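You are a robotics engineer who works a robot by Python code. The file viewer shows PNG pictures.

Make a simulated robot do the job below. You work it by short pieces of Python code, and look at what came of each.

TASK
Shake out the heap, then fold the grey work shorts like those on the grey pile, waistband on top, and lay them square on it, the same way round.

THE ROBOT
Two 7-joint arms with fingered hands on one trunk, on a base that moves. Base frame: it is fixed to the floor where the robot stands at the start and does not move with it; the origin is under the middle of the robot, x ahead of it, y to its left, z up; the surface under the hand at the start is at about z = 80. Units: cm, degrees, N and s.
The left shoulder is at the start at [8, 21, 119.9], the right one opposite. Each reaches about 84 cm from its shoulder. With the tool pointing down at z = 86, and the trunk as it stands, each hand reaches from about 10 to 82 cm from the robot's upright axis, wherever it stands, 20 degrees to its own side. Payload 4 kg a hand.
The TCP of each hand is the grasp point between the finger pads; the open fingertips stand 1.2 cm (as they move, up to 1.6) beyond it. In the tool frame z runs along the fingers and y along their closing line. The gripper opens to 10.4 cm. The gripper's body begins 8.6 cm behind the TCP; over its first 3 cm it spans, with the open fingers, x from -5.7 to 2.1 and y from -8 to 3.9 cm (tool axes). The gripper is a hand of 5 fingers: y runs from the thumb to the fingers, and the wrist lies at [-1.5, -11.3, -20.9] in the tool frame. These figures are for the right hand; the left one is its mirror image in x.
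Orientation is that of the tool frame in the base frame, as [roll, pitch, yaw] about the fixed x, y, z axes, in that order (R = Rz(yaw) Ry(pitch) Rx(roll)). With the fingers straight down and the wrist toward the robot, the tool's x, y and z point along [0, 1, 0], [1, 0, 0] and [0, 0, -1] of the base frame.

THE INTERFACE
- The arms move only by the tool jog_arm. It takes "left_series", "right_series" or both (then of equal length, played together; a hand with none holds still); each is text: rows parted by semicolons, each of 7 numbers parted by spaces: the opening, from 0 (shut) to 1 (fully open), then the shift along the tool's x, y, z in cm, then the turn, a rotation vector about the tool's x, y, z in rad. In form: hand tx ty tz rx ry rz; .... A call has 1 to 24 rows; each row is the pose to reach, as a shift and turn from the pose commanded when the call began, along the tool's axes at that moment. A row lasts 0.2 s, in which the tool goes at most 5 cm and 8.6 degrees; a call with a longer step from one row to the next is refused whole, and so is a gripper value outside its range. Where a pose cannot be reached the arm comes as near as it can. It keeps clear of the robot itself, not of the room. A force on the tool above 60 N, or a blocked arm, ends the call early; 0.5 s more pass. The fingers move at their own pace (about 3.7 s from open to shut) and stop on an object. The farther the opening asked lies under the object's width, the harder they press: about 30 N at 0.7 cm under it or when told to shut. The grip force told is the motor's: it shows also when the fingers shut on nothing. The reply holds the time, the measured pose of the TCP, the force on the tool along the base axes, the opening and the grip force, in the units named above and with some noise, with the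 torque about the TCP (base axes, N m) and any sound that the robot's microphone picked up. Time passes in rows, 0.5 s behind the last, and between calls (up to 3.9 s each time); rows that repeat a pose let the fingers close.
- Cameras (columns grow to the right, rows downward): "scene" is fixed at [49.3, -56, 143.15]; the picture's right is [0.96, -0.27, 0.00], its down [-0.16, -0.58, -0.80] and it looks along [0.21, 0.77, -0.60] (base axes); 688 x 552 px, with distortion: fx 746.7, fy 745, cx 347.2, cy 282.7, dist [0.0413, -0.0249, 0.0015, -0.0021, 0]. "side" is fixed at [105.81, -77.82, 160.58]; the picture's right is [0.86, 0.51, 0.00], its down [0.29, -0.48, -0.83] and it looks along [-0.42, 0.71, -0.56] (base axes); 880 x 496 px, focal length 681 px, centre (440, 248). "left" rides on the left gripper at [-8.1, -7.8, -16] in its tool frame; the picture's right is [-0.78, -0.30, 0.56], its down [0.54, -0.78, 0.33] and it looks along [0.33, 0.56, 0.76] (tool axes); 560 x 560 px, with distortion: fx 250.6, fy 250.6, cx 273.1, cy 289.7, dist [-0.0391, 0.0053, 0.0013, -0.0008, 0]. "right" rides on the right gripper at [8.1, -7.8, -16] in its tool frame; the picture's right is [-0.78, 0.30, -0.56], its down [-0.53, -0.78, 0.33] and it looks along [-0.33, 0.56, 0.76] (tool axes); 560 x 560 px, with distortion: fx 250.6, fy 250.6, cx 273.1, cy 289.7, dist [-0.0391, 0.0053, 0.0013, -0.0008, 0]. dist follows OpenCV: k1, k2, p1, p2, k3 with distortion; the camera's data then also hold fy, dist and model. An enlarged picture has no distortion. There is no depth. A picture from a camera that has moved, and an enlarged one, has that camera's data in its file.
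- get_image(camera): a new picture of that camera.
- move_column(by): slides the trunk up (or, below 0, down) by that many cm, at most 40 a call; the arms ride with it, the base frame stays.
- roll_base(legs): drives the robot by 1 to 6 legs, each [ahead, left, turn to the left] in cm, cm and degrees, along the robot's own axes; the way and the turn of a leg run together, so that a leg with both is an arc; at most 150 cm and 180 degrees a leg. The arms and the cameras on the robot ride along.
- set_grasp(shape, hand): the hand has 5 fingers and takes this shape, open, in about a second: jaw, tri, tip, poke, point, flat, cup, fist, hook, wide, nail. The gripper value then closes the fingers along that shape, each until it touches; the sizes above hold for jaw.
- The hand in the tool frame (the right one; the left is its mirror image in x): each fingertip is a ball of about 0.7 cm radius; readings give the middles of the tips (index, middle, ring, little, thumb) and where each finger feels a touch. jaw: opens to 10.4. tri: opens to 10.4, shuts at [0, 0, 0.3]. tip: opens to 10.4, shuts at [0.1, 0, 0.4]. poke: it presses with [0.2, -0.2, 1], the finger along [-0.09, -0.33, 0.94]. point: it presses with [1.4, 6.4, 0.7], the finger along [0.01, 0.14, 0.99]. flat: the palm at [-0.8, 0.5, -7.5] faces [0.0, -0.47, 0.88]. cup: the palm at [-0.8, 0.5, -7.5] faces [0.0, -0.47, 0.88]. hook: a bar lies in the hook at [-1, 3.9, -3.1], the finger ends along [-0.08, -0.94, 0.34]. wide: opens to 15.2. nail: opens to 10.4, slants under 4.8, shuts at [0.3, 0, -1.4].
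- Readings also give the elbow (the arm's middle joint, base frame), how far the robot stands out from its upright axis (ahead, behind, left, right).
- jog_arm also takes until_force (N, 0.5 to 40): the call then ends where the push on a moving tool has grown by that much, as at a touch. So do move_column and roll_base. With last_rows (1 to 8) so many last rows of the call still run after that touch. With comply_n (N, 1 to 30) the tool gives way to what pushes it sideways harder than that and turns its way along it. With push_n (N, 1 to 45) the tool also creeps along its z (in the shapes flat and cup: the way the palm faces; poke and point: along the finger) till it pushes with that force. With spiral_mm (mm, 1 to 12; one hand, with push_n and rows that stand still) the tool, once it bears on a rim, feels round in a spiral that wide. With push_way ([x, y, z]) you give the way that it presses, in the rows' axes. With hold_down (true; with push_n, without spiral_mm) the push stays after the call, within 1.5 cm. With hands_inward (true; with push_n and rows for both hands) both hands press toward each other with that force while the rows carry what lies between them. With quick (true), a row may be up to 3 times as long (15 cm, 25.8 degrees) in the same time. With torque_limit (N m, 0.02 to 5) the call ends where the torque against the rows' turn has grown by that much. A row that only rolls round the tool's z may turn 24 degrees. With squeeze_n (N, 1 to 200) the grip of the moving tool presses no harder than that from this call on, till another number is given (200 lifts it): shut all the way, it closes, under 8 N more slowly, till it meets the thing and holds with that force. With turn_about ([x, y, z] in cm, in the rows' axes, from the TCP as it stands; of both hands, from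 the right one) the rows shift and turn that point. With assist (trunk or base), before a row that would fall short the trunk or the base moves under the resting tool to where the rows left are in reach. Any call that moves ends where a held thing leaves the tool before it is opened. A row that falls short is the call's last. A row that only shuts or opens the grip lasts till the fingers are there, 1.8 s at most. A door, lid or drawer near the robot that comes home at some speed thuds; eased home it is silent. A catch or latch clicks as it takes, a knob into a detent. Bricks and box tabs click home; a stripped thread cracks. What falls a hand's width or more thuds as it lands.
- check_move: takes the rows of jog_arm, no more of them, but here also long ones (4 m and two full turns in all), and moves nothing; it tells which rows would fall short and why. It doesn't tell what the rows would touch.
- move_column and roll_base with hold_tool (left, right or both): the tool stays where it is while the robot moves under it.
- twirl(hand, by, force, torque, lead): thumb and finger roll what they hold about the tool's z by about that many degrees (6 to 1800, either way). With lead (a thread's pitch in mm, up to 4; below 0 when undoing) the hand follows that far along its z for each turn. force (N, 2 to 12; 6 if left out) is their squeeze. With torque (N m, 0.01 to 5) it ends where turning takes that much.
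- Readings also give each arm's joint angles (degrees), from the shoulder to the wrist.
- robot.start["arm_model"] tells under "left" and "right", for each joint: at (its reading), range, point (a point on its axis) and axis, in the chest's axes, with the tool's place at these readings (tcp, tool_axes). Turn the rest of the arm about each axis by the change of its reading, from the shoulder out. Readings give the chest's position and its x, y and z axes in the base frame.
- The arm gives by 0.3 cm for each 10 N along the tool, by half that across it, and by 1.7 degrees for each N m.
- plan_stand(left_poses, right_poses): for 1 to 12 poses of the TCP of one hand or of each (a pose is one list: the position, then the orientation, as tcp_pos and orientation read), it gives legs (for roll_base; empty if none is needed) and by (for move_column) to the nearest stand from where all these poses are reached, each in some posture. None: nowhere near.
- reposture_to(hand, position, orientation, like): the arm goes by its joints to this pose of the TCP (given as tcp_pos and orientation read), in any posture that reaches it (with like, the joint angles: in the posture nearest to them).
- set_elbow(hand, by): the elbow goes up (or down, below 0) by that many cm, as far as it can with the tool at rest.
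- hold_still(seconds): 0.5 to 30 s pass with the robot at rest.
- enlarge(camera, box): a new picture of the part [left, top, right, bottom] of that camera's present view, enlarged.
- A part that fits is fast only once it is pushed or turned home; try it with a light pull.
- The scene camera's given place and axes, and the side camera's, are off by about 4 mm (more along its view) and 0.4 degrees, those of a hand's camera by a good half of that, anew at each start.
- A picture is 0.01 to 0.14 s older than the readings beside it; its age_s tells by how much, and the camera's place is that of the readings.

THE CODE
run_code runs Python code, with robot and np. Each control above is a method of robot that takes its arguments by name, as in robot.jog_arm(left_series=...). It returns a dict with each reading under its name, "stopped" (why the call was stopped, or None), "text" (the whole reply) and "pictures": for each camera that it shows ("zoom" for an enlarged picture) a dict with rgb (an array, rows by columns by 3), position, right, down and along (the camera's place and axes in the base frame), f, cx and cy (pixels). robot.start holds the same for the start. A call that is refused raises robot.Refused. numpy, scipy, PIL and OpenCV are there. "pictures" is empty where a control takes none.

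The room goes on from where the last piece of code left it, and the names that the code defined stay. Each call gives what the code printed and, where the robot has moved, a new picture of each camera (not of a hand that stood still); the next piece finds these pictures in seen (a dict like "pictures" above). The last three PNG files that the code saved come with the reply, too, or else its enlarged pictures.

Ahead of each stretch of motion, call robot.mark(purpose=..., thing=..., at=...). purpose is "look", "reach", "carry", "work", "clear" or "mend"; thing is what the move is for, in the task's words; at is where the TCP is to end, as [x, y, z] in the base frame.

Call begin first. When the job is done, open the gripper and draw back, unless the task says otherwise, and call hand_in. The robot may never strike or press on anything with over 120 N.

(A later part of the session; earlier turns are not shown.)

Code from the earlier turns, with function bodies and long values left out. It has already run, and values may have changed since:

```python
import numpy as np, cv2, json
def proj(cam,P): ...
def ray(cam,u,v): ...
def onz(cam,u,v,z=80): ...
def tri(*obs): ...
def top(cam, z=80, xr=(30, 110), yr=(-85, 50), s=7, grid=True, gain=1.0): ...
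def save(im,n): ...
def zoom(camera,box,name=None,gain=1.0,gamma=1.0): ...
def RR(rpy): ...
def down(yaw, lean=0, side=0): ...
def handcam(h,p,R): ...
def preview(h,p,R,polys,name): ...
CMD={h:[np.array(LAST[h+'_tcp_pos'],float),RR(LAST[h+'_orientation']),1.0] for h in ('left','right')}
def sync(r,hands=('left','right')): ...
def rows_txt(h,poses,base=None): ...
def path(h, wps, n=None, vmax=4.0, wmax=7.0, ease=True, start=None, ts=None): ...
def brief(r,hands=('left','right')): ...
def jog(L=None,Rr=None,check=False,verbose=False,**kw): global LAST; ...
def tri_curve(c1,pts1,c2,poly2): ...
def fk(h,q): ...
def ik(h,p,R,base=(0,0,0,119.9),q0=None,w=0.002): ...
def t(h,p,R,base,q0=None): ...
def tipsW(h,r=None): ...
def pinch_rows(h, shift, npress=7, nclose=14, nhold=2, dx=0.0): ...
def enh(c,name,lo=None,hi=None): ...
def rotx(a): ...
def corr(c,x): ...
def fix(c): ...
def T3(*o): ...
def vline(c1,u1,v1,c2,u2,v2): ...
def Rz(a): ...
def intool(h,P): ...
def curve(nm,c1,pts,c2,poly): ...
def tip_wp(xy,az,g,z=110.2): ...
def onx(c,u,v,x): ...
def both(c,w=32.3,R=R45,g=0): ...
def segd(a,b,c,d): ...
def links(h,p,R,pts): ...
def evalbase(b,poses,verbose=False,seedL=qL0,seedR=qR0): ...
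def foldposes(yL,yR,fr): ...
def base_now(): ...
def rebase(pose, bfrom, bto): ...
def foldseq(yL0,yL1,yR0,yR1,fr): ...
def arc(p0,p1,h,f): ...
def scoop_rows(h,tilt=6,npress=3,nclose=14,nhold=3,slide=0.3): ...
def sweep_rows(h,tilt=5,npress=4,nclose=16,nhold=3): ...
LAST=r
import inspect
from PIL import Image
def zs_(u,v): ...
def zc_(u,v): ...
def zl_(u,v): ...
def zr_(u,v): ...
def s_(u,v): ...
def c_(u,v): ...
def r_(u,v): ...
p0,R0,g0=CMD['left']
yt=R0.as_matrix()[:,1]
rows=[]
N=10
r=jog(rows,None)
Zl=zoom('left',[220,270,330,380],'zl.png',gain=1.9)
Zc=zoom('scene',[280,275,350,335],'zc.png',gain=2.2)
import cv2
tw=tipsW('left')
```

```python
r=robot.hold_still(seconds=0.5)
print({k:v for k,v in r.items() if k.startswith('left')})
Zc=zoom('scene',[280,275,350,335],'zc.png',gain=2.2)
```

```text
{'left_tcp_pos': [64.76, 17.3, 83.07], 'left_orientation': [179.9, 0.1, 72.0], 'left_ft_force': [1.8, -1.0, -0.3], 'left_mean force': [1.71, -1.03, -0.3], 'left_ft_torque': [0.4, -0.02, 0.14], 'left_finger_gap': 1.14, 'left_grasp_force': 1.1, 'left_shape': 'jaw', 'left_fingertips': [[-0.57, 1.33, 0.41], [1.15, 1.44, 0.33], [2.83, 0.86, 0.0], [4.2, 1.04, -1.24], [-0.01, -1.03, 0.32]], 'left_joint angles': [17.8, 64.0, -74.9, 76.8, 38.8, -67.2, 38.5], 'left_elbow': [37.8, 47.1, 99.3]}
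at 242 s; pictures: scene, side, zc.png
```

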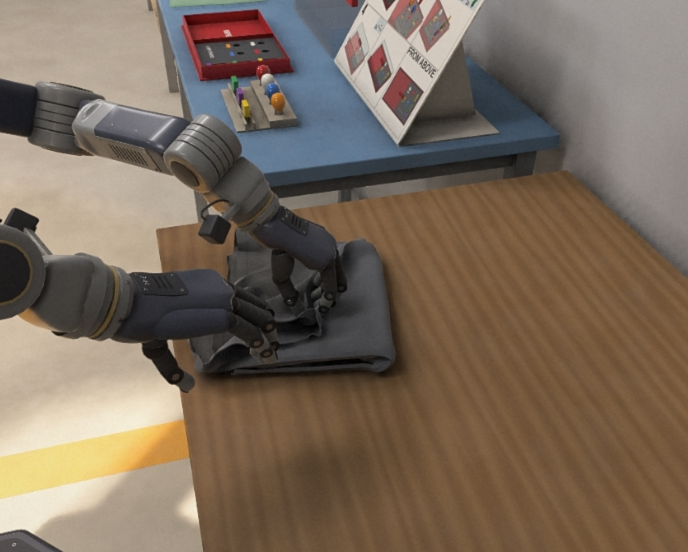

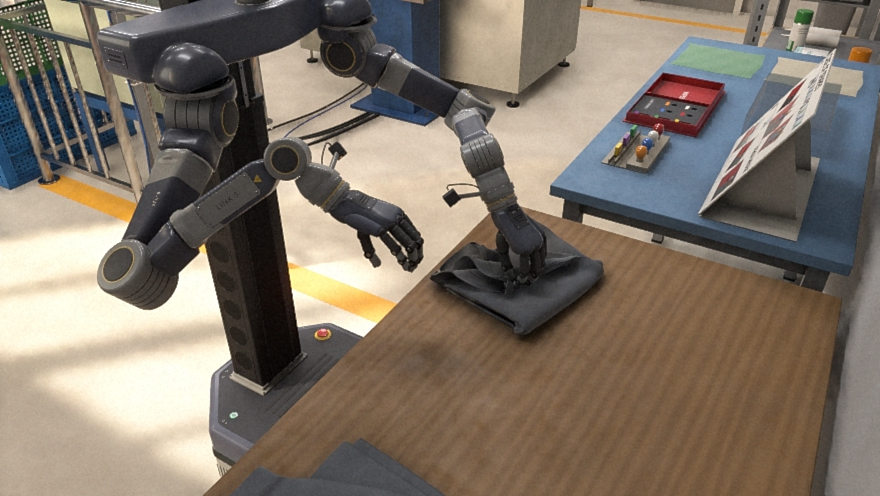

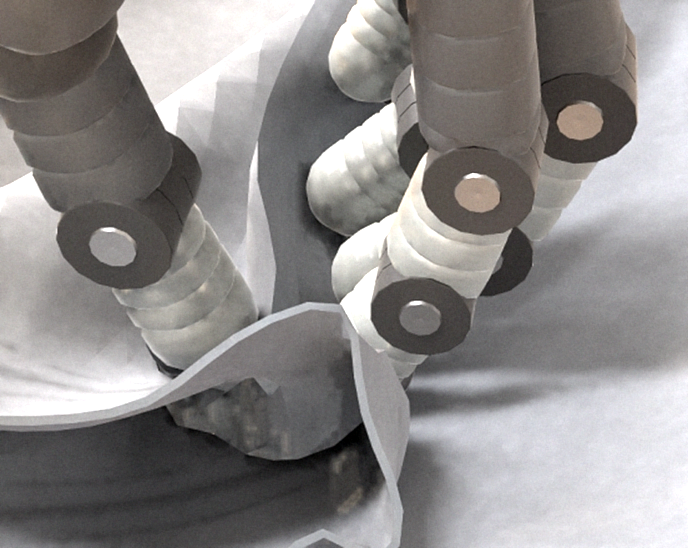

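```python
p0,R0,g0=CMD['left']
rows=[(p0+np.array([0,0,-0.1*min(i,2)]),R0,max(0,g0*(1-i/4))) for i in range(1,8)]
r=jog(rows,None,squeeze_n=6)
print(r['left_fingertips'])
Zl=zoom('left',[220,270,330,380],'zl.png',gain=1.9)
Zc=zoom('scene',[280,275,350,335],'zc.png',gain=2.2)
```

```text
t 244.1 stopped: None
  left [64.77, 17.26, 82.88] [179.9, 0.1, 72.0] F [1.9, -0.3, 0.6] gap 0.54 grip 5.8 q [17.8, 63.8, -74.9, 76.6, 38.6, -67.0, 38.5]
  right [51.99, -3.05, 95.04] [164.8, -0.2, 104.8] F [-0.2, -1.7, -0.9] gap 5.58 grip 0.0 q [68.5, 58.1, -73.8, 126.7, 43.9, -75.0, 29.9]
[[-0.63, 0.89, 0.43], [1.04, 1.0, 0.31], [2.68, 0.65, 0.14], [4.19, 0.7, -1.21], [0.07, -0.54, 0.21]]
at 244 s; pictures: scene, left, side, zl.png, zc.png
```

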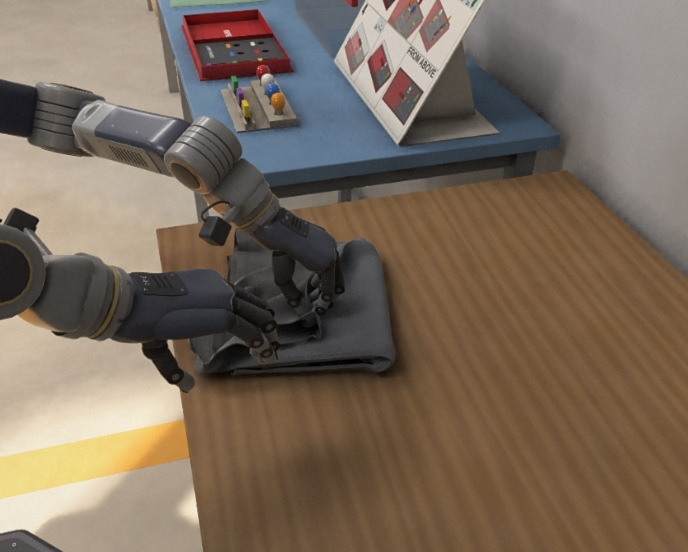

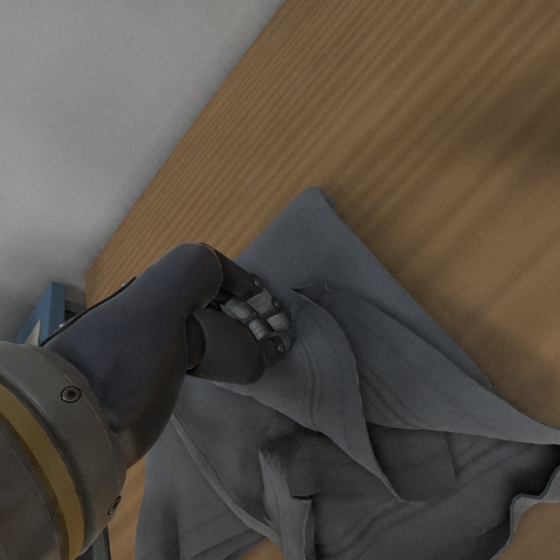

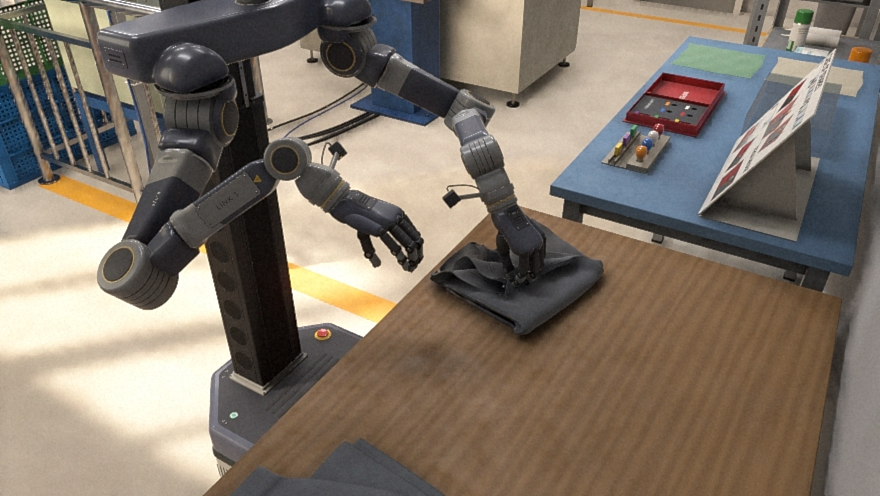

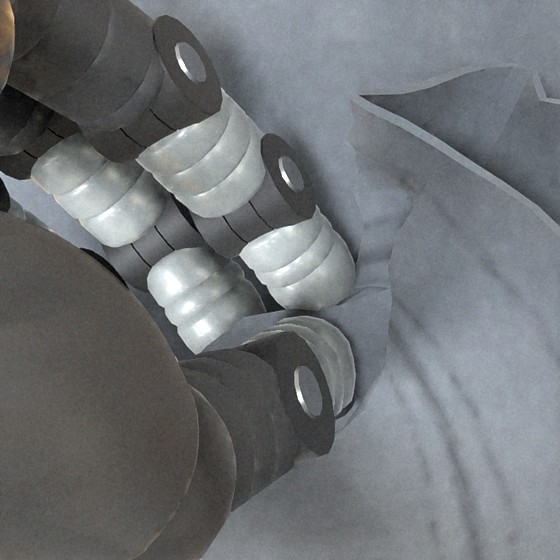

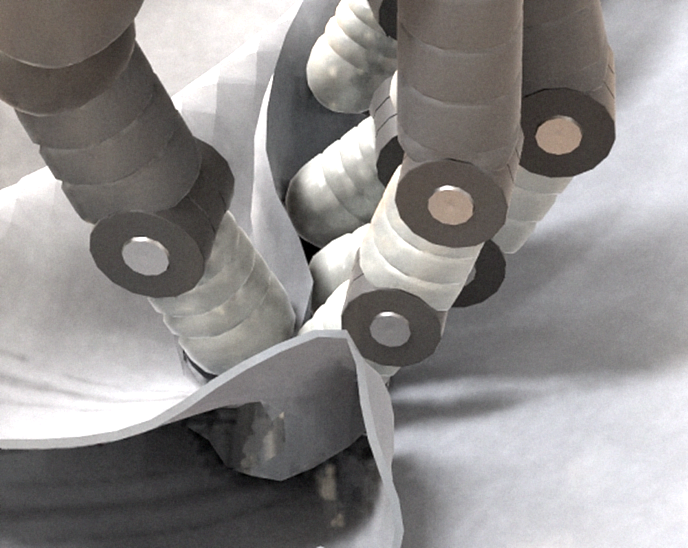

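```python
robot.mark(purpose="work",thing="turned-back waist corner of the grey work shorts",at=[57.0,28.5,84.0])
rows=path('left',[(np.array([64.6,17.6,86.0]),down(70,0,0),0),(np.array([62.8,19.6,89.6]),down(62,0,0),0),(np.array([60.0,22.8,91.0]),down(52,3,0),0)],n=11)
r=jog(rows,None)
print(r['left_fingertips'])
Zs=zoom('side',[420,185,620,345],'zs.png',gain=1.8)
Zc=zoom('scene',[175,200,410,390],'zc.png',gain=2.0)
Zr=zoom('right',[0,80,250,330],'zr.png',gain=1.7)
```

```text
t 246.8 stopped: None
  left [60.02, 22.79, 90.94] [177.1, 0.0, 52.0] F [0.8, -1.1, 1.0] gap 0.15 grip 5.6 q [35.1, 67.2, -70.6, 93.2, 58.7, -69.9, 12.1]
  right [52.01, -3.04, 95.04] [164.8, -0.2, 104.8] F [-0.2, -1.5, -0.9] gap 5.58 grip 0.1 q [68.6, 57.9, -74.0, 126.7, 43.7, -74.8, 29.8]
[[-0.6, 0.8, 0.35], [1.15, 0.78, 0.39], [2.8, 0.39, -0.01], [4.23, 0.6, -1.16], [0.07, -0.54, 0.21]]
at 247 s; pictures: scene, left, side, zs.png, zc.png, zr.png
```

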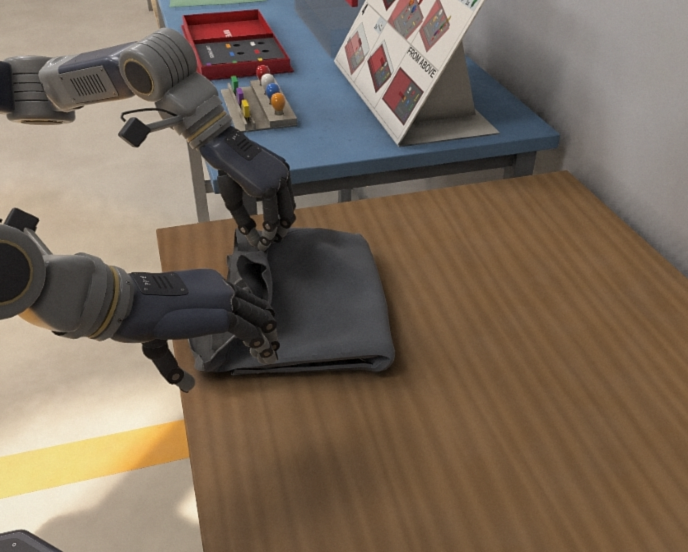

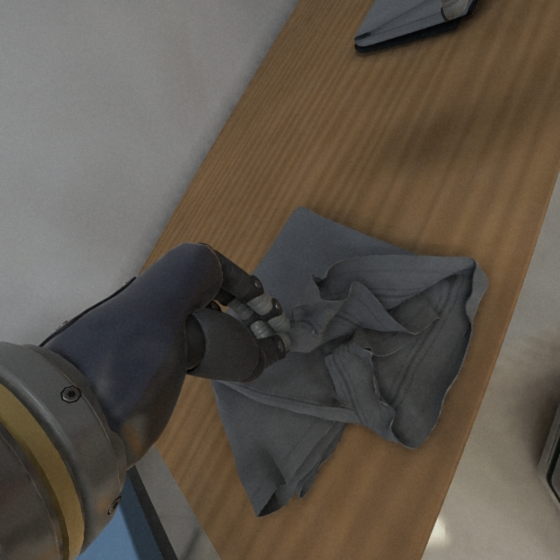

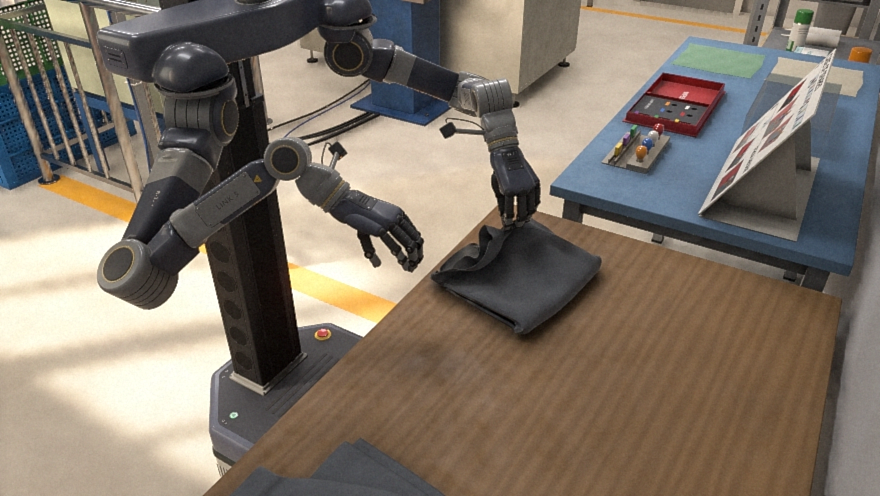

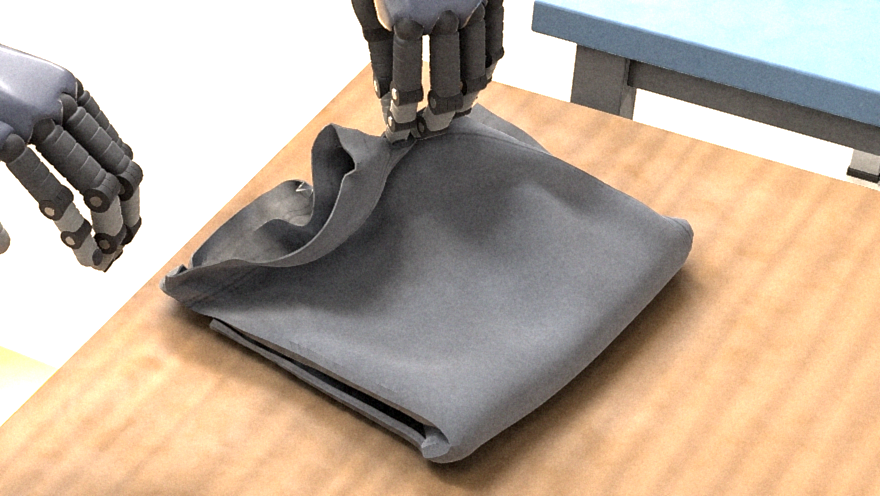

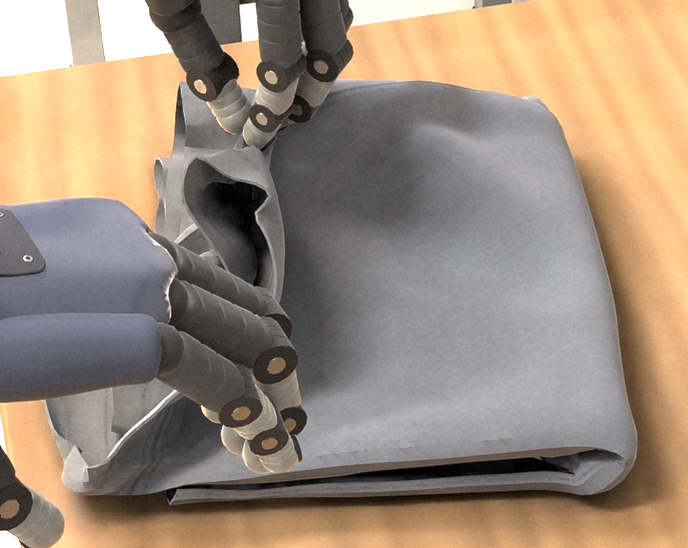

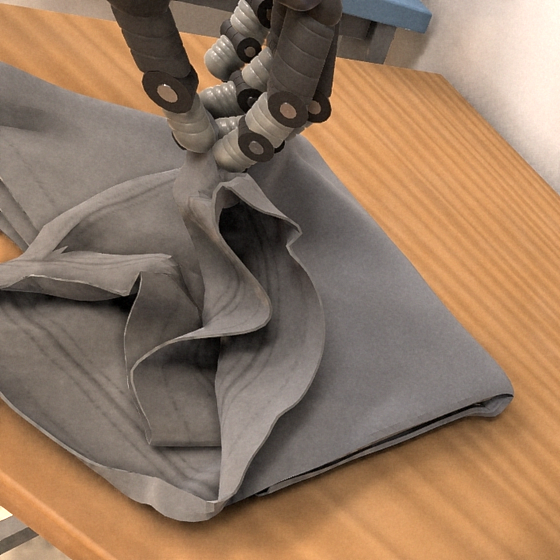

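```python
rows=path('left',[(np.array([58.0,26.3,89.0]),down(38,8,0),0),(np.array([56.6,29.0,85.0]),down(20,18,0),0)],n=10)
c=jog(rows,None,check=True)
r=jog(rows,None)
print(r['left_fingertips'])
Zs=zoom('side',[420,185,620,345],'zs.png',gain=1.8)
Zc=zoom('scene',[175,200,410,390],'zc.png',gain=2.0)
Zr=zoom('right',[0,80,250,330],'zr.png',gain=1.7)
```

```text
every row is in reach
left fingertips at the last pose, as now bent (base frame): [[56.3, 27.9, 84.8], [57.9, 28.5, 84.8], [59.4, 29.5, 85.1], [60.6, 30.2, 86.3], [56.5, 29.3, 84.6]]
t 249.2 stopped: None
  left [56.66, 29.03, 84.92] [162.1, 0.1, 20.1] F [3.6, -0.7, -1.0] gap 0.18 grip 5.9 q [53.6, 51.1, -69.3, 85.0, 91.7, -67.8, -54.9]
  right [51.99, -3.01, 95.05] [164.8, -0.2, 104.8] F [0.1, -1.5, -0.5] gap 5.58 grip 0.1 q [68.4, 58.1, -73.8, 126.7, 43.9, -75.0, 29.9]
[[-0.6, 0.8, 0.35], [1.12, 0.86, 0.44], [2.63, 0.3, 0.05], [4.23, 0.6, -1.16], [0.07, -0.54, 0.21]]
at 249 s; pictures: scene, left, side, zs.png, zc.png, zr.png
```

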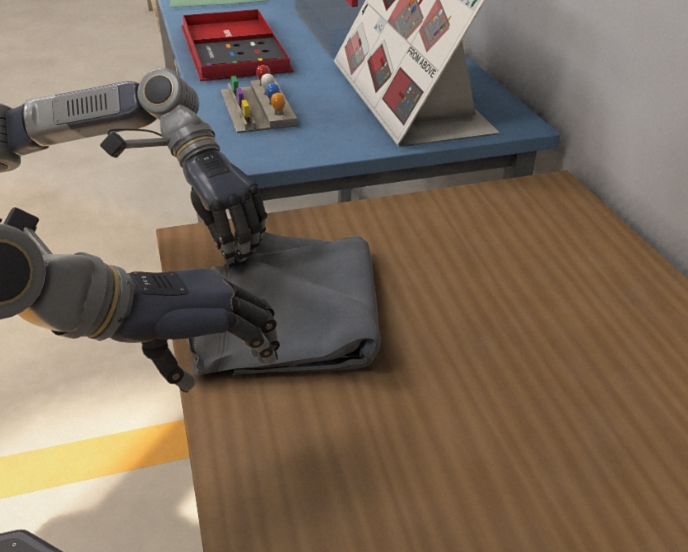

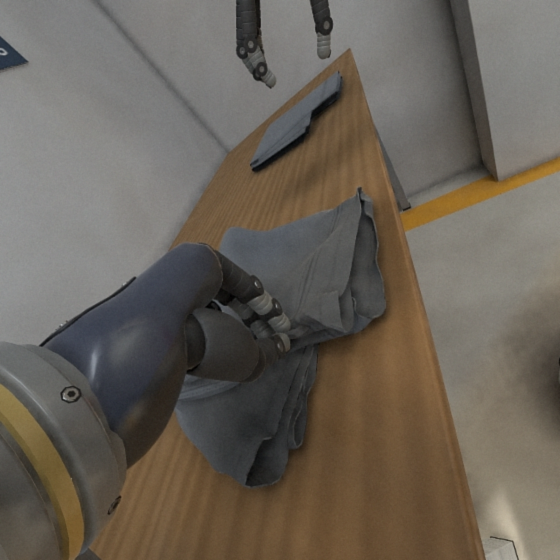

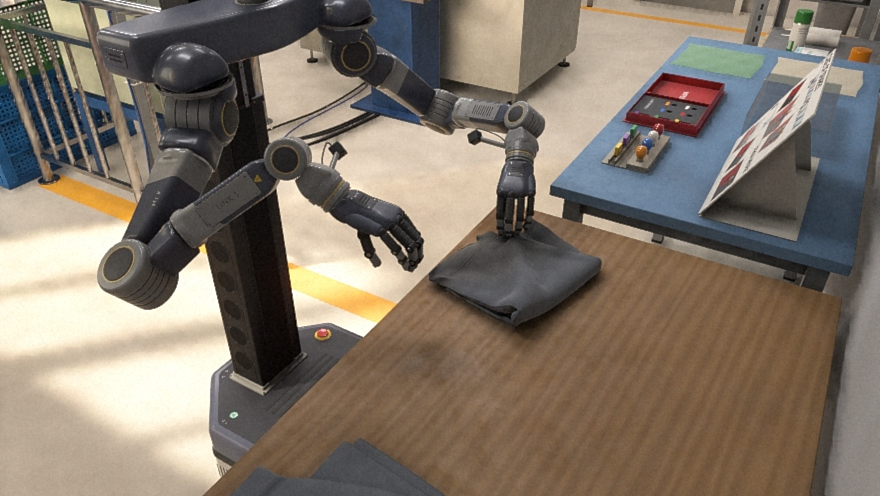

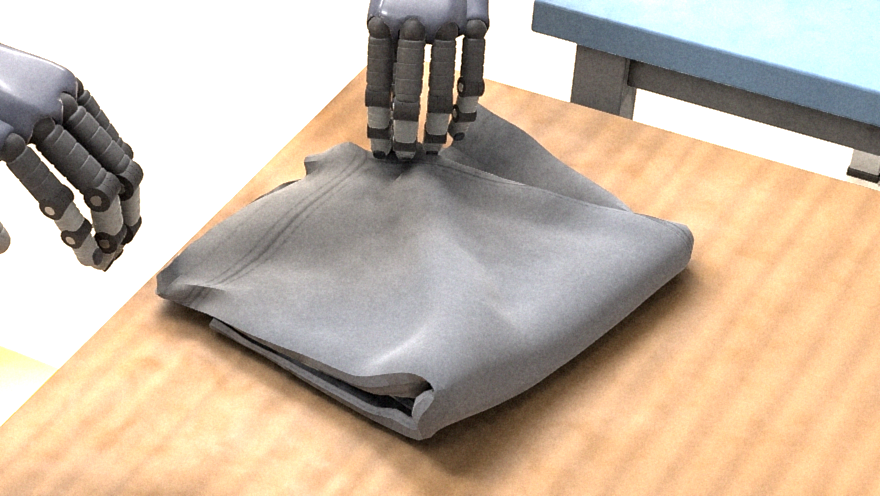

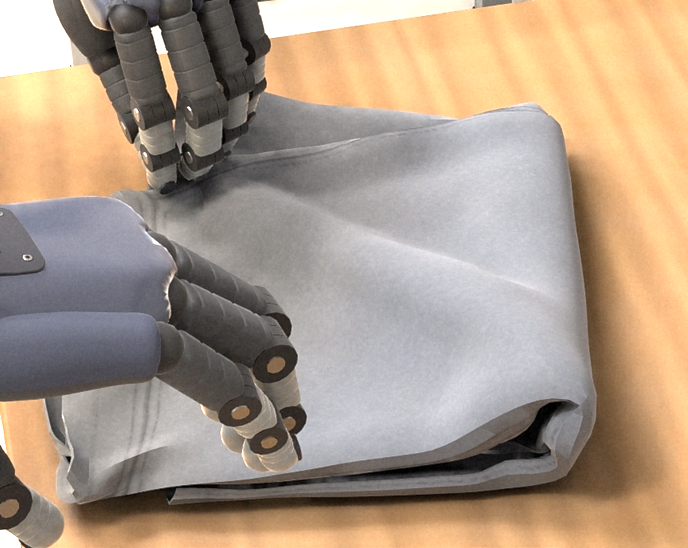

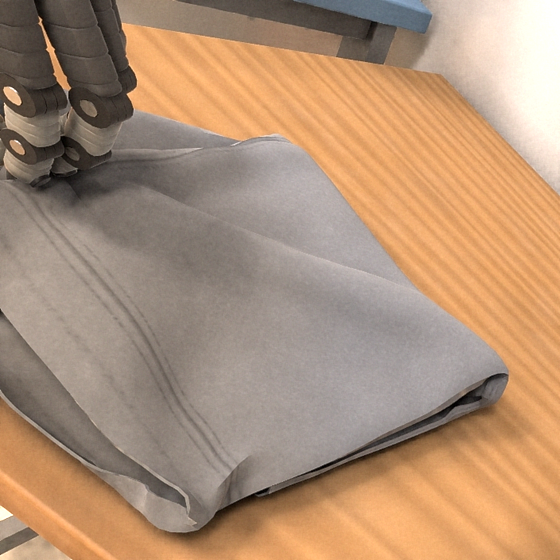

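```python
Zl=zoom('left',[200,175,420,395],'zl.png',gain=1.8)
Zl2=zoom('left',[160,320,340,500],'zl2.png',gain=1.8)
```

```text
at 249 s; pictures: zl.png, zl2.png
```

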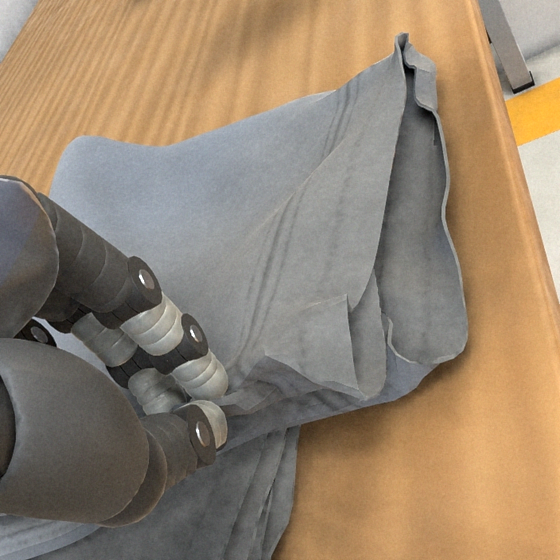

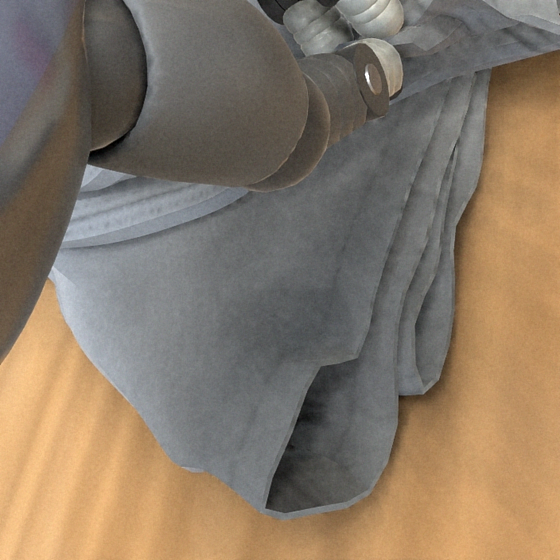

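```python
robot.mark(purpose="clear",thing="waist corner of the grey work shorts",at=[57.0,30.0,89.0])
p0,R0,g0=CMD['left']
yt=R0.as_matrix()[:,1]
pa=np.array([56.5,28.0,84.1])
rows=[(p0+(pa-p0)*f,R0,0) for f in (0.35,0.75,1.0)]
for i in range(1,7):
    g=0.056*i
    rows.append((pa-yt*g*5.2*0.9+np.array([0,0,0.22*i]),R0,g))
pl=rows[-1][0]
up=path('left',[(pl+np.array([0.3,0.3,3.5]),down(24,16,0),0.45),(np.array([64,29,93.]),down(55,8,0),0.6),(np.array([68,27.5,93.]),down(72,4,0),0.62)],n=14,start=rows[-1])
rowsL=rows+up
print(len(rowsL))
hold=[tuple(CMD['right'])]*10
rowsR=hold+path('right',[(np.array([62,3,93.]),down(92,6,0),0.62)],n=len(rowsL)-10)
c=jog(rowsL,rowsR,check=True)
for x in rowsL: print(np.round(x[0],1),round(x[2],2))
```

```text
23
every row is in reach
left fingertips at the last pose, as now bent (base frame): [[68.6, 26.6, 92.6], [69.2, 28.2, 92.6], [69.1, 29.9, 93.0], [69.8, 31.3, 94.2], [67.5, 27.6, 92.7]]
right fingertips at the last pose, as now bent (base frame): [[65.5, 3.7, 92.9], [65.6, 2.0, 92.9], [65.7, 0.4, 93.3], [65.8, -1.2, 94.5], [58.5, 2.9, 92.3]]
[56.6 28.6 84.7] 0
[56.5 28.2 84.3] 0
[56.5 28.  84.1] 0
[56.4 28.2 84.2] 0.06
[56.3 28.5 84.4] 0.11
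[56.2 28.7 84.5] 0.17
[56.2 28.9 84.7] 0.22
[56.1 29.2 84.8] 0.28
[56.  29.4 84.9] 0.34
[56.  29.5 85.7] 0.36
[56.2 29.7 87.8] 0.42
[56.6 29.7 89.2] 0.46
[57.4 29.7 90.3] 0.49
[58.5 29.6 91.2] 0.51
[59.8 29.5 91.9] 0.53
[61.2 29.4 92.5] 0.55
[62.5 29.2 92.8] 0.57
[63.7 29.  93. ] 0.59
[64.8 28.8 93. ] 0.6
[65.9 28.5 93. ] 0.61
[67. 28. 93.] 0.61
[67.7 27.6 93. ] 0.62
[68.  27.5 93. ] 0.62
at 249 s; pictures: scene, side
```

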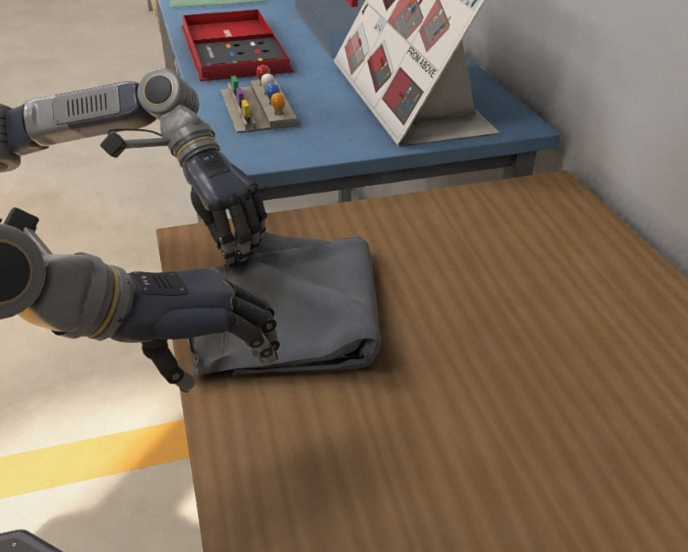

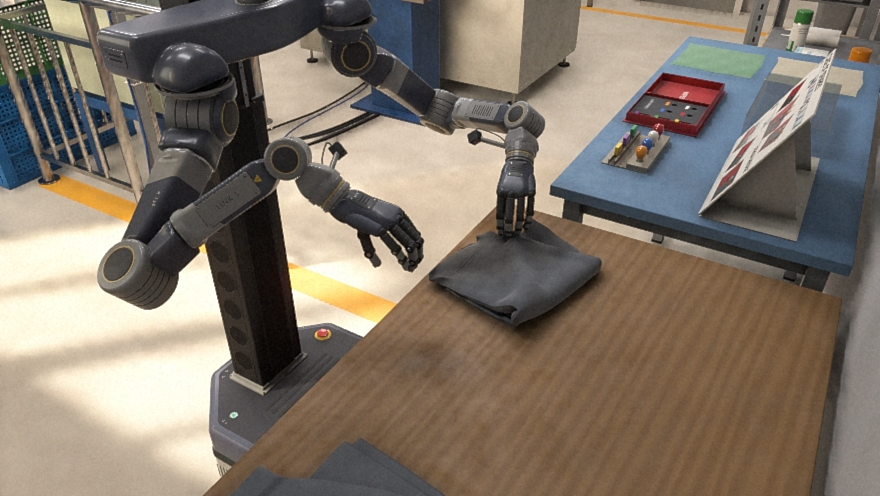

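```python
r=jog(rowsL,rowsR)
Zs=zoom('side',[420,205,620,345],'zs.png',gain=1.8)
Zc=zoom('scene',[175,210,410,390],'zc.png',gain=2.0)
Hl=robot.get_image(camera='left')['pictures']['left']; Hr=robot.get_image(camera='right')['pictures']['right']
```

```text
t 254.7 stopped: None
  left [67.99, 27.47, 92.97] [176.2, 0.0, 71.8] F [-0.1, 1.2, -0.6] gap 6.48 grip 0.0 q [31.5, 73.8, -69.5, 80.5, 52.8, -69.1, 25.3]
  right [61.99, 3.03, 92.97] [174.1, -0.2, 91.9] F [-0.9, -0.4, 0.0] gap 6.39 grip 0.1 q [36.4, 66.9, -69.7, 99.8, 35.7, -84.2, 48.3]
at 255 s; pictures: scene, right, left, side, zs.png, zc.png
```

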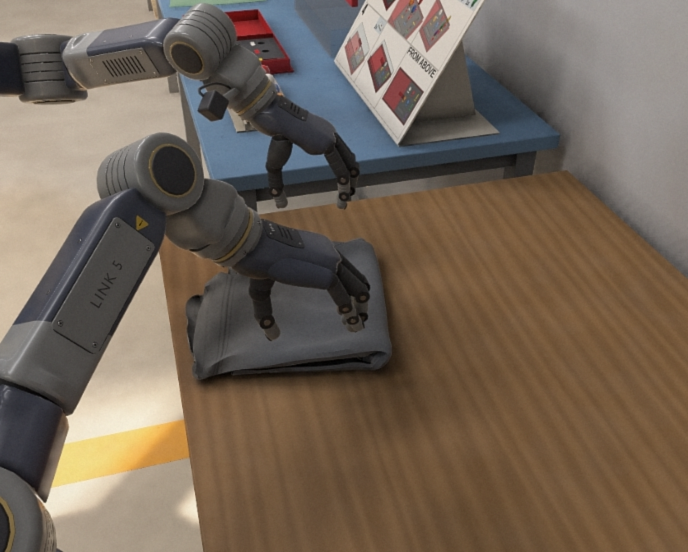

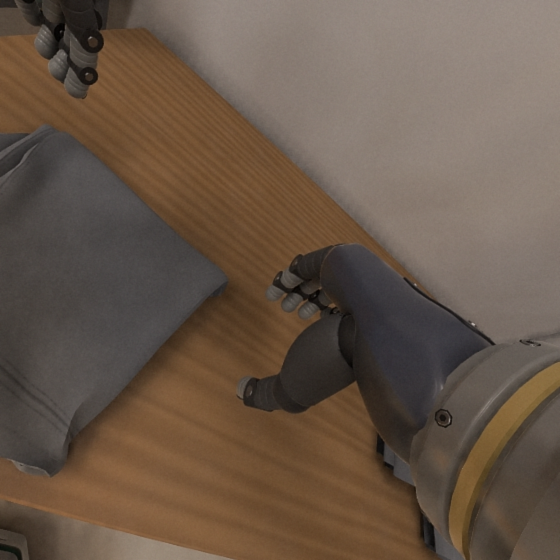

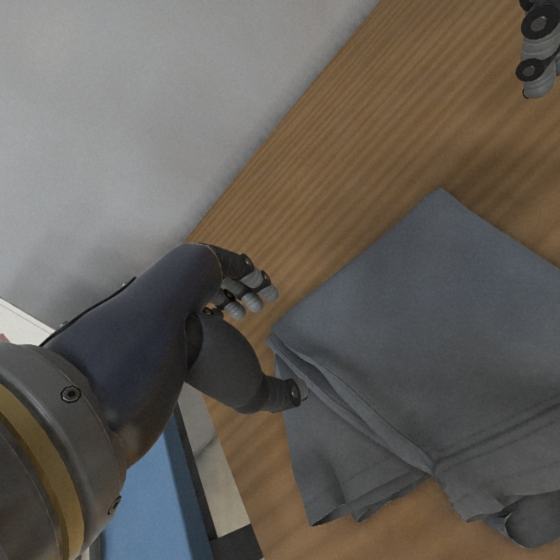

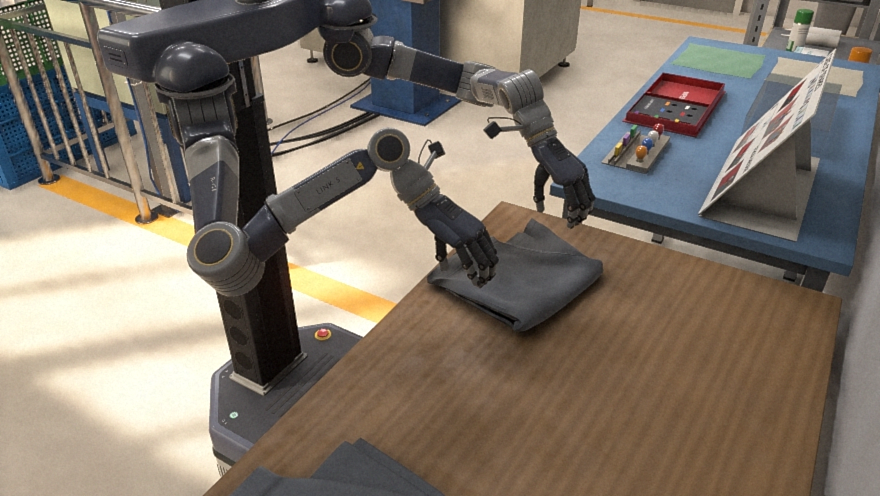

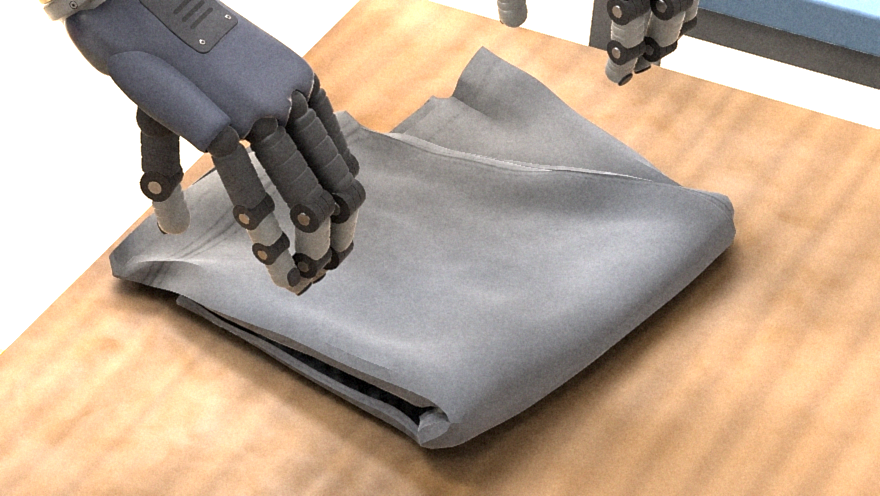

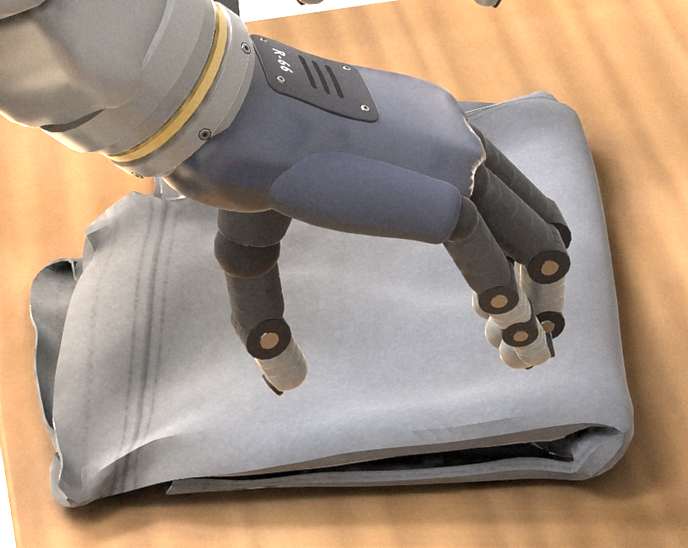

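```python
a=top(Hl,z=82.5,xr=(42,84),yr=(0,44),s=16,gain=1.8)
b=top(Hr,z=82.5,xr=(42,84),yr=(0,44),s=16,gain=1.8)
print(type(a), getattr(a,'shape',None))
save(np.hstack([np.array(a),np.array(b)]),'t.png')
Zl=zoom('left',[250,300,560,560],'zl.png',gain=1.9)
Zr=zoom('right',[0,100,250,500],'zr.png',gain=1.8)
```

```text
<class 'numpy.ndarray'> (672, 704, 3)
at 255 s; pictures: t.png, zl.png, zr.png
```

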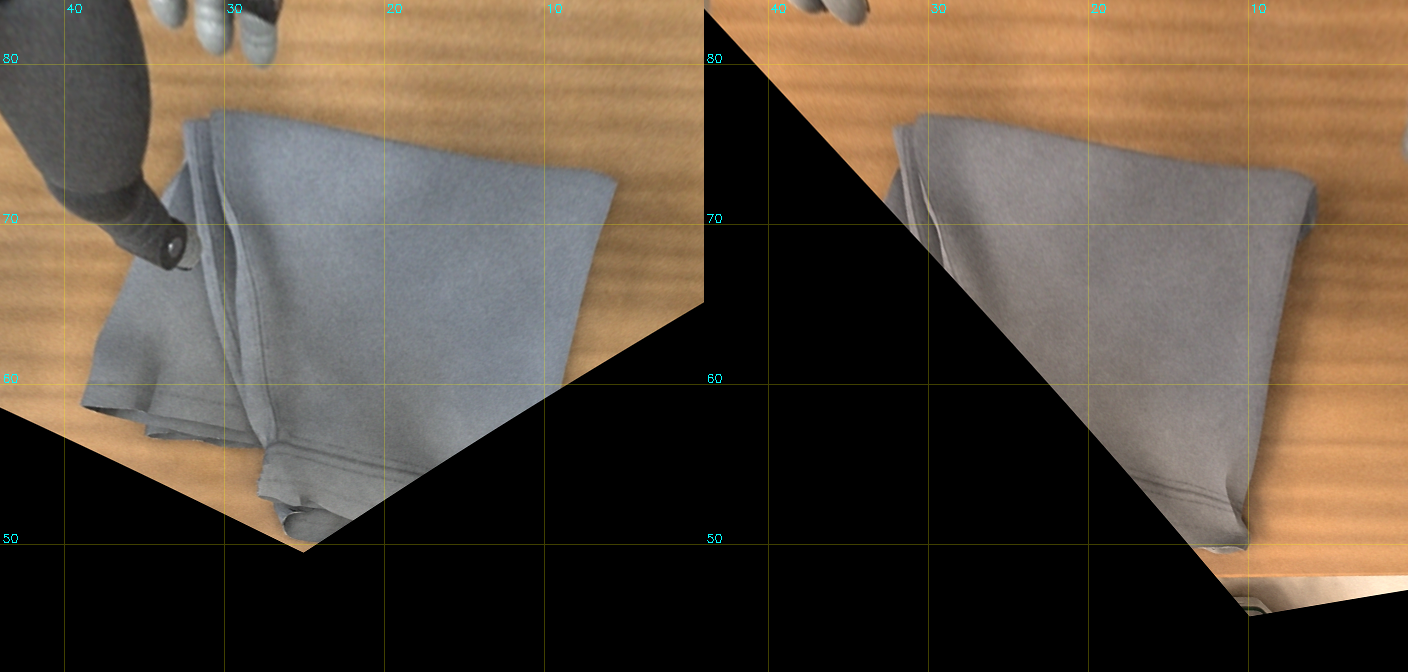

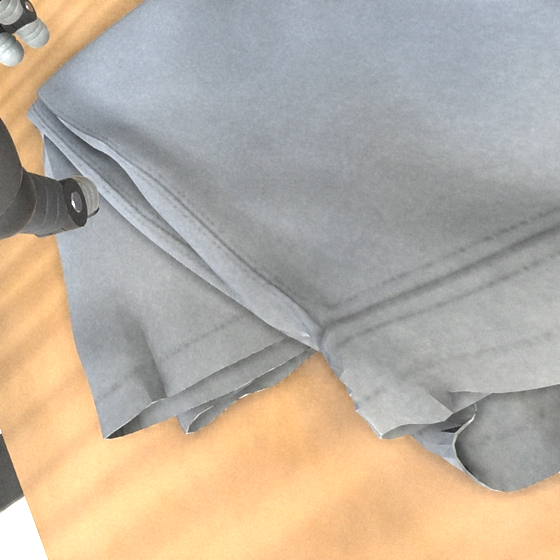

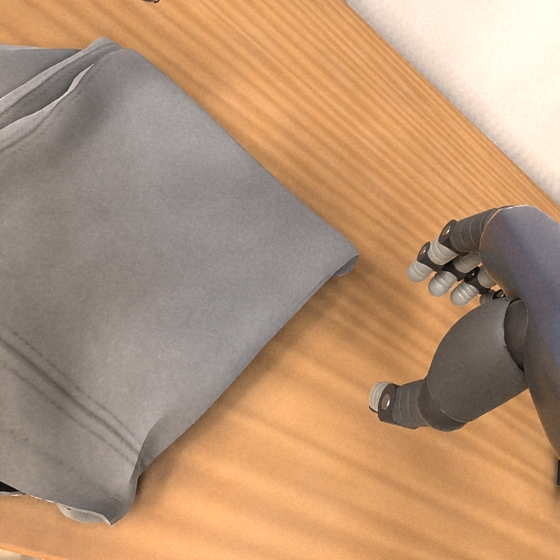

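```python
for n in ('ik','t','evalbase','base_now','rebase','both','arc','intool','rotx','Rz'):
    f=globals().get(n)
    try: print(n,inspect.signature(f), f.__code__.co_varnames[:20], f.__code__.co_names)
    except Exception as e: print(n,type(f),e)
am=robot.start['arm_model']
for h in ('left','right'):
    print(h,[j['range'] for j in (am[h]['joints'] if isinstance(am[h],dict) and 'joints' in am[h] else am[h])] if True else '')
print(LAST['chest position'],LAST['robot x, y, heading'])
```

```text
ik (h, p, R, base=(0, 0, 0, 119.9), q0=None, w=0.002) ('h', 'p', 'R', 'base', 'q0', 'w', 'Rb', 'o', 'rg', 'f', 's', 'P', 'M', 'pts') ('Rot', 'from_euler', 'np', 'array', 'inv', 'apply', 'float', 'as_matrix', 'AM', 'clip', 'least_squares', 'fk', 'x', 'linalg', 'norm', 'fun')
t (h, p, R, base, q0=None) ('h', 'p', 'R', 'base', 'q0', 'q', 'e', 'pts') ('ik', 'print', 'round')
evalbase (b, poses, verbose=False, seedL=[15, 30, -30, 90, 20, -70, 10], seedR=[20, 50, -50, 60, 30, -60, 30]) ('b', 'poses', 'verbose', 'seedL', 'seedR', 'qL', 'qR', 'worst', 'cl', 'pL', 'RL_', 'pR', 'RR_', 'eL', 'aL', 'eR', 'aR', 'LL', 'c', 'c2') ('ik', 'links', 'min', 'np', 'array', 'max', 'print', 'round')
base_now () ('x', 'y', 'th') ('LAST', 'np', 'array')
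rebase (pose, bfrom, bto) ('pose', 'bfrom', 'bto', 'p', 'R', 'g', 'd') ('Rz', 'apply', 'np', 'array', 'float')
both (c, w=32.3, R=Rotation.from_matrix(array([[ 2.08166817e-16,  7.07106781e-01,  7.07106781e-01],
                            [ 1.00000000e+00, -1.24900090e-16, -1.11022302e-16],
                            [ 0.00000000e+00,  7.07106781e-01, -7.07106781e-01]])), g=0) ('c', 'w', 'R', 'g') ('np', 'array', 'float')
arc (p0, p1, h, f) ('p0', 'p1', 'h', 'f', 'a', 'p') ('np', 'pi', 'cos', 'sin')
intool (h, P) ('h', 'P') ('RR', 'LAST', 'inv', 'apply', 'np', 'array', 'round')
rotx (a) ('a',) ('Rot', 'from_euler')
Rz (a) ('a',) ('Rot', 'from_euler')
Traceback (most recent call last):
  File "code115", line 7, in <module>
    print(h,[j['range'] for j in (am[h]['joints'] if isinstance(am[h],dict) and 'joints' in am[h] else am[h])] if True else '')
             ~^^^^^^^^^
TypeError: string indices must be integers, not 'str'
at 255 s; pictures: none, as the robot has not moved
```

```python
print(str(am['left'])[:900])
print(LAST['chest position'],LAST['robot x, y, heading'])
qL=LAST['left_joint angles']; qR=LAST['right_joint angles']
for base in [(5.2,15.75,0,113),(5.2,15.75,0,120),(13,16,0,113),(13,16,0,120),(13,16,0,126)]:
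    print('base',base)
    for lean in (-6,-20,-30):
        t('left',np.array([74.5,28,82.]),down(72,lean,-5),base,qL)
        t('right',np.array([71.5,10,82.]),down(88,lean,5),base,qR)
```

```text
{'at': [-4.77, 61.21, -0.34, 91.3, -3.09, -115.5, 2.85], 'range': [[-107.0, 107.0], [-66.0, 124.0], [-147.0, 147.0], [2.0, 147.0], [-164.0, 164.0], [-115.0, 115.0], [-172.0, 172.0]], 'point': [[7.63, 21.04, 7.03], [7.65, 21.04, 0.03], [15.52, 20.38, -4.28], [32.94, 18.94, -16.1], [35.55, 18.66, -6.65], [44.87, 17.76, 11.47], [49.11, 17.77, 5.9]], 'axis': [[-0.0029, 0.0003, 1.0], [-0.0832, -0.9965, 0.0], [-0.8748, 0.073, 0.479], [-0.086, -0.9963, -0.0052], [-0.4568, 0.0441, -0.8885], [-0.0382, -0.9988, -0.0299], [-0.6055, -0.0006, 0.7958]], 'slides': [False, False, False, False, False, False, False], 'tcp': [56.32, 16.27, -9.4], 'tool_axes': [[-0.0014, 1.0, -0.0003], [1.0, 0.0014, 0.0047], [0.0047, -0.0002, -1.0]]}
[5.45, 15.99, 113.05] [5.2, 15.75, -0.1]
base (5.2, 15.75, 0, 113)
left [74.5 28.  82. ] (5.2, 15.75, 0, 113) err 0.00 [ 16.  71. -66.  41.  62. -59.   4.] elbow [ 39.  46. 103.]
right [71.5 10.  82. ] (5.2, 15.75, 0, 113) err 0.00 [ 11.  67. -67.  54.  41. -67.  44.] elbow [ 39. -12. 101.]
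left [74.5 28.  82. ] (5.2, 15.75, 0, 113) err 0.02 [ -3.  82. -57.   2.  65. -68. -12.] elbow [ 42.  37. 108.]
right [71.5 10.  82. ] (5.2, 15.75, 0, 113) err 0.00 [  1.  74. -59.  31.  52. -74.  30.] elbow [ 41.  -7. 104.]
left [74.5 28.  82. ] (5.2, 15.75, 0, 113) err 2.55 [ -4.  82. -59.   2.  64. -72. -10.] elbow [ 43.  36. 108.]
right [71.5 10.  82. ] (5.2, 15.75, 0, 113) err 0.50 [-11.  82. -52.   2.  54. -75.  17.] elbow [ 42.  -1. 108.]
base (5.2, 15.75, 0, 120)
left [74.5 28.  82. ] (5.2, 15.75, 0, 120) err 0.00 [ 13.  66. -66.  33.  63. -51.  -1.] elbow [ 39.  44. 107.]
right [71.5 10.  82. ] (5.2, 15.75, 0, 120) err 0.00 [  9.  62. -69.  47.  39. -58.  44.] elbow [ 38. -11. 105.]
left [74.5 28.  82. ] (5.2, 15.75, 0, 120) err 0.88 [ -4.  75. -57.   2.  66. -59. -13.] elbow [ 42.  37. 111.]
right [71.5 10.  82. ] (5.2, 15.75, 0, 120) err 0.01 [ -3.  69. -59.  22.  51. -64.  27.] elbow [ 41.  -6. 109.]
left [74.5 28.  82. ] (5.2, 15.75, 0, 120) err 3.36 [ -4.  76. -59.   2.  64. -64. -10.] elbow [ 42.  36. 112.]
right [71.5 10.  82. ] (5.2, 15.75, 0, 120) err 1.33 [-11.  75. -52.   2.  54. -66.  17.] elbow [ 41.  -1. 111.]
base (13, 16, 0, 113)
left [74.5 28.  82. ] (13, 16, 0, 113) err 0.00 [ 30.  65. -73.  69.  56. -65.  19.] elbow [ 43.  52. 100.]
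right [71.5 10.  82. ] (13, 16, 0, 113) err 0.00 [ 21.  61. -72.  78.  36. -76.  53.] elbow [ 44. -16.  98.]
left [74.5 28.  82. ] (13, 16, 0, 113) err 0.00 [ 19.  71. -69.  52.  63. -76.  13.] elbow [ 47.  48. 103.]
right [71.5 10.  82. ] (13, 16, 0, 113) err 0.00 [ 15.  66. -66.  63.  49. -83.  45.] elbow [ 46. -14. 100.]
left [74.5 28.  82. ] (13, 16, 0, 113) err 0.00 [  9.  75. -66.  34.  66. -83.   6.] elbow [ 49.  44. 104.]
right [71.5 10.  82. ] (13, 16, 0, 113) err 0.00 [  9.  69. -61.  48.  55. -88.  37.] elbow [ 48. -11. 101.]
base (13, 16, 0, 120)
left [74.5 28.  82. ] (13, 16, 0, 120) err 0.00 [ 29.  59. -76.  63.  53. -56.  16.] elbow [ 42.  51. 104.]
right [71.5 10.  82. ] (13, 16, 0, 120) err 0.00 [ 21.  54. -75.  72.  31. -67.  54.] elbow [ 42. -15. 102.]
left [74.5 28.  82. ] (13, 16, 0, 120) err 0.00 [ 17.  65. -71.  46.  61. -68.  10.] elbow [ 46.  47. 107.]
right [71.5 10.  82. ] (13, 16, 0, 120) err 0.00 [ 14.  60. -68.  57.  45. -74.  43.] elbow [ 45. -13. 104.]
left [74.5 28.  82. ] (13, 16, 0, 120) err 0.00 [  6.  70. -66.  26.  64. -75.   2.] elbow [ 48.  42. 109.]
right [71.5 10.  82. ] (13, 16, 0, 120) err 0.00 [  7.  64. -63.  42.  53. -79.  35.] elbow [ 47. -10. 106.]
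base (13, 16, 0, 126)
left [74.5 28.  82. ] (13, 16, 0, 126) err 0.00 [ 26.  54. -77.  55.  52. -48.  13.] elbow [ 41.  49. 108.]
right [71.5 10.  82. ] (13, 16, 0, 126) err 0.00 [ 20.  50. -77.  64.  27. -59.  54.] elbow [ 41. -14. 106.]
left [74.5 28.  82. ] (13, 16, 0, 126) err 0.00 [ 13.  61. -70.  37.  60. -60.   5.] elbow [ 45.  45. 111.]
right [71.5 10.  82. ] (13, 16, 0, 126) err 0.00 [ 11.  55. -69.  49.  44. -66.  41.] elbow [ 44. -12. 109.]
left [74.5 28.  82. ] (13, 16, 0, 126) err 0.01 [ -1.  67. -62.  11.  64. -66.  -6.] elbow [ 48.  38. 114.]
right [71.5 10.  82. ] (13, 16, 0, 126) err 0.00 [  3.  60. -62.  33.  52. -70.  31.] elbow [ 46.  -8. 110.]
at 255 s; pictures: none, as the robot has not moved
```

```python
RL_=down(72,-9,-5); RR_=down(88,-9,5)
thL=np.array([72.5,27.2,83.3]); thR=np.array([69.2,10.0,83.3])
off=np.array([0,-3.55,0.3])
pL=thL-RL_.apply(off); pR=thR-RR_.apply(off); print(pL,pR)
robot.mark(purpose="reach",thing="cross fold of the folded grey work shorts",at=[round(float(x),1) for x in pR])
rowsL=path('left',[(pL+np.array([-1,0,6.]),down(72,-6,-4),0.56),(pL,RL_,0.55)],n=11)
rowsR=path('right',[(pR+np.array([-1,-0.5,6.]),down(88,-6,4),0.56),(pR,RR_,0.55)],n=11)
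c=jog(rowsL,rowsR,check=True)
if 'every row is in reach' in c['text']:
    r=jog(rowsL,rowsR)
    print(tipsW('left')); print(tipsW('right'))
    Zs=zoom('side',[470,215,640,350],'zs.png',gain=1.8)
    Zc=zoom('scene',[280,215,440,390],'zc.png',gain=2.0)
```

```text
[75.88722673 26.12691561 83.03983662] [72.74996844  9.84986971 83.03983662]
every row is in reach
left fingertips at the last pose, as now bent (base frame): [[79.3, 24.3, 82.1], [79.8, 25.9, 81.9], [80.5, 27.5, 82.1], [81.2, 29.0, 83.2], [72.1, 27.3, 83.3]]
right fingertips at the last pose, as now bent (base frame): [[76.6, 10.3, 82.0], [76.5, 8.6, 81.9], [76.5, 6.9, 82.2], [76.8, 5.4, 83.2], [68.8, 10.0, 83.3]]
t 257.4 stopped: None
  left [75.95, 26.07, 82.97] [-171.0, 4.9, 72.9] F [-0.7, -1.1, -0.6] gap 5.76 grip 0.0 q [8.6, 75.3, -64.9, 31.2, 64.9, -61.4, 2.3]
  right [72.77, 9.83, 83.02] [-170.8, -5.0, 87.1] F [0.1, 1.1, -0.7] gap 5.76 grip 0.0 q [9.4, 70.3, -64.8, 48.6, 45.3, -69.2, 39.9]
[[79.07952982 24.30115784 82.06124231]
 [79.61864183 26.03061894 81.88454331]
 [80.18576674 27.59576917 82.19643127]
 [80.63226992 28.97308713 83.04438772]
 [72.46866732 27.20738212 83.24181737]]
[[76.27517923 10.3735022  82.13189871]
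 [76.21926297  8.61014656 81.87045986]
 [76.25478045  6.91914255 82.22180573]
 [76.14583862  5.44751678 83.13556132]
 [69.21484017  9.96373566 83.31975545]]
at 257 s; pictures: scene, right, left, side, zs.png, zc.png
```

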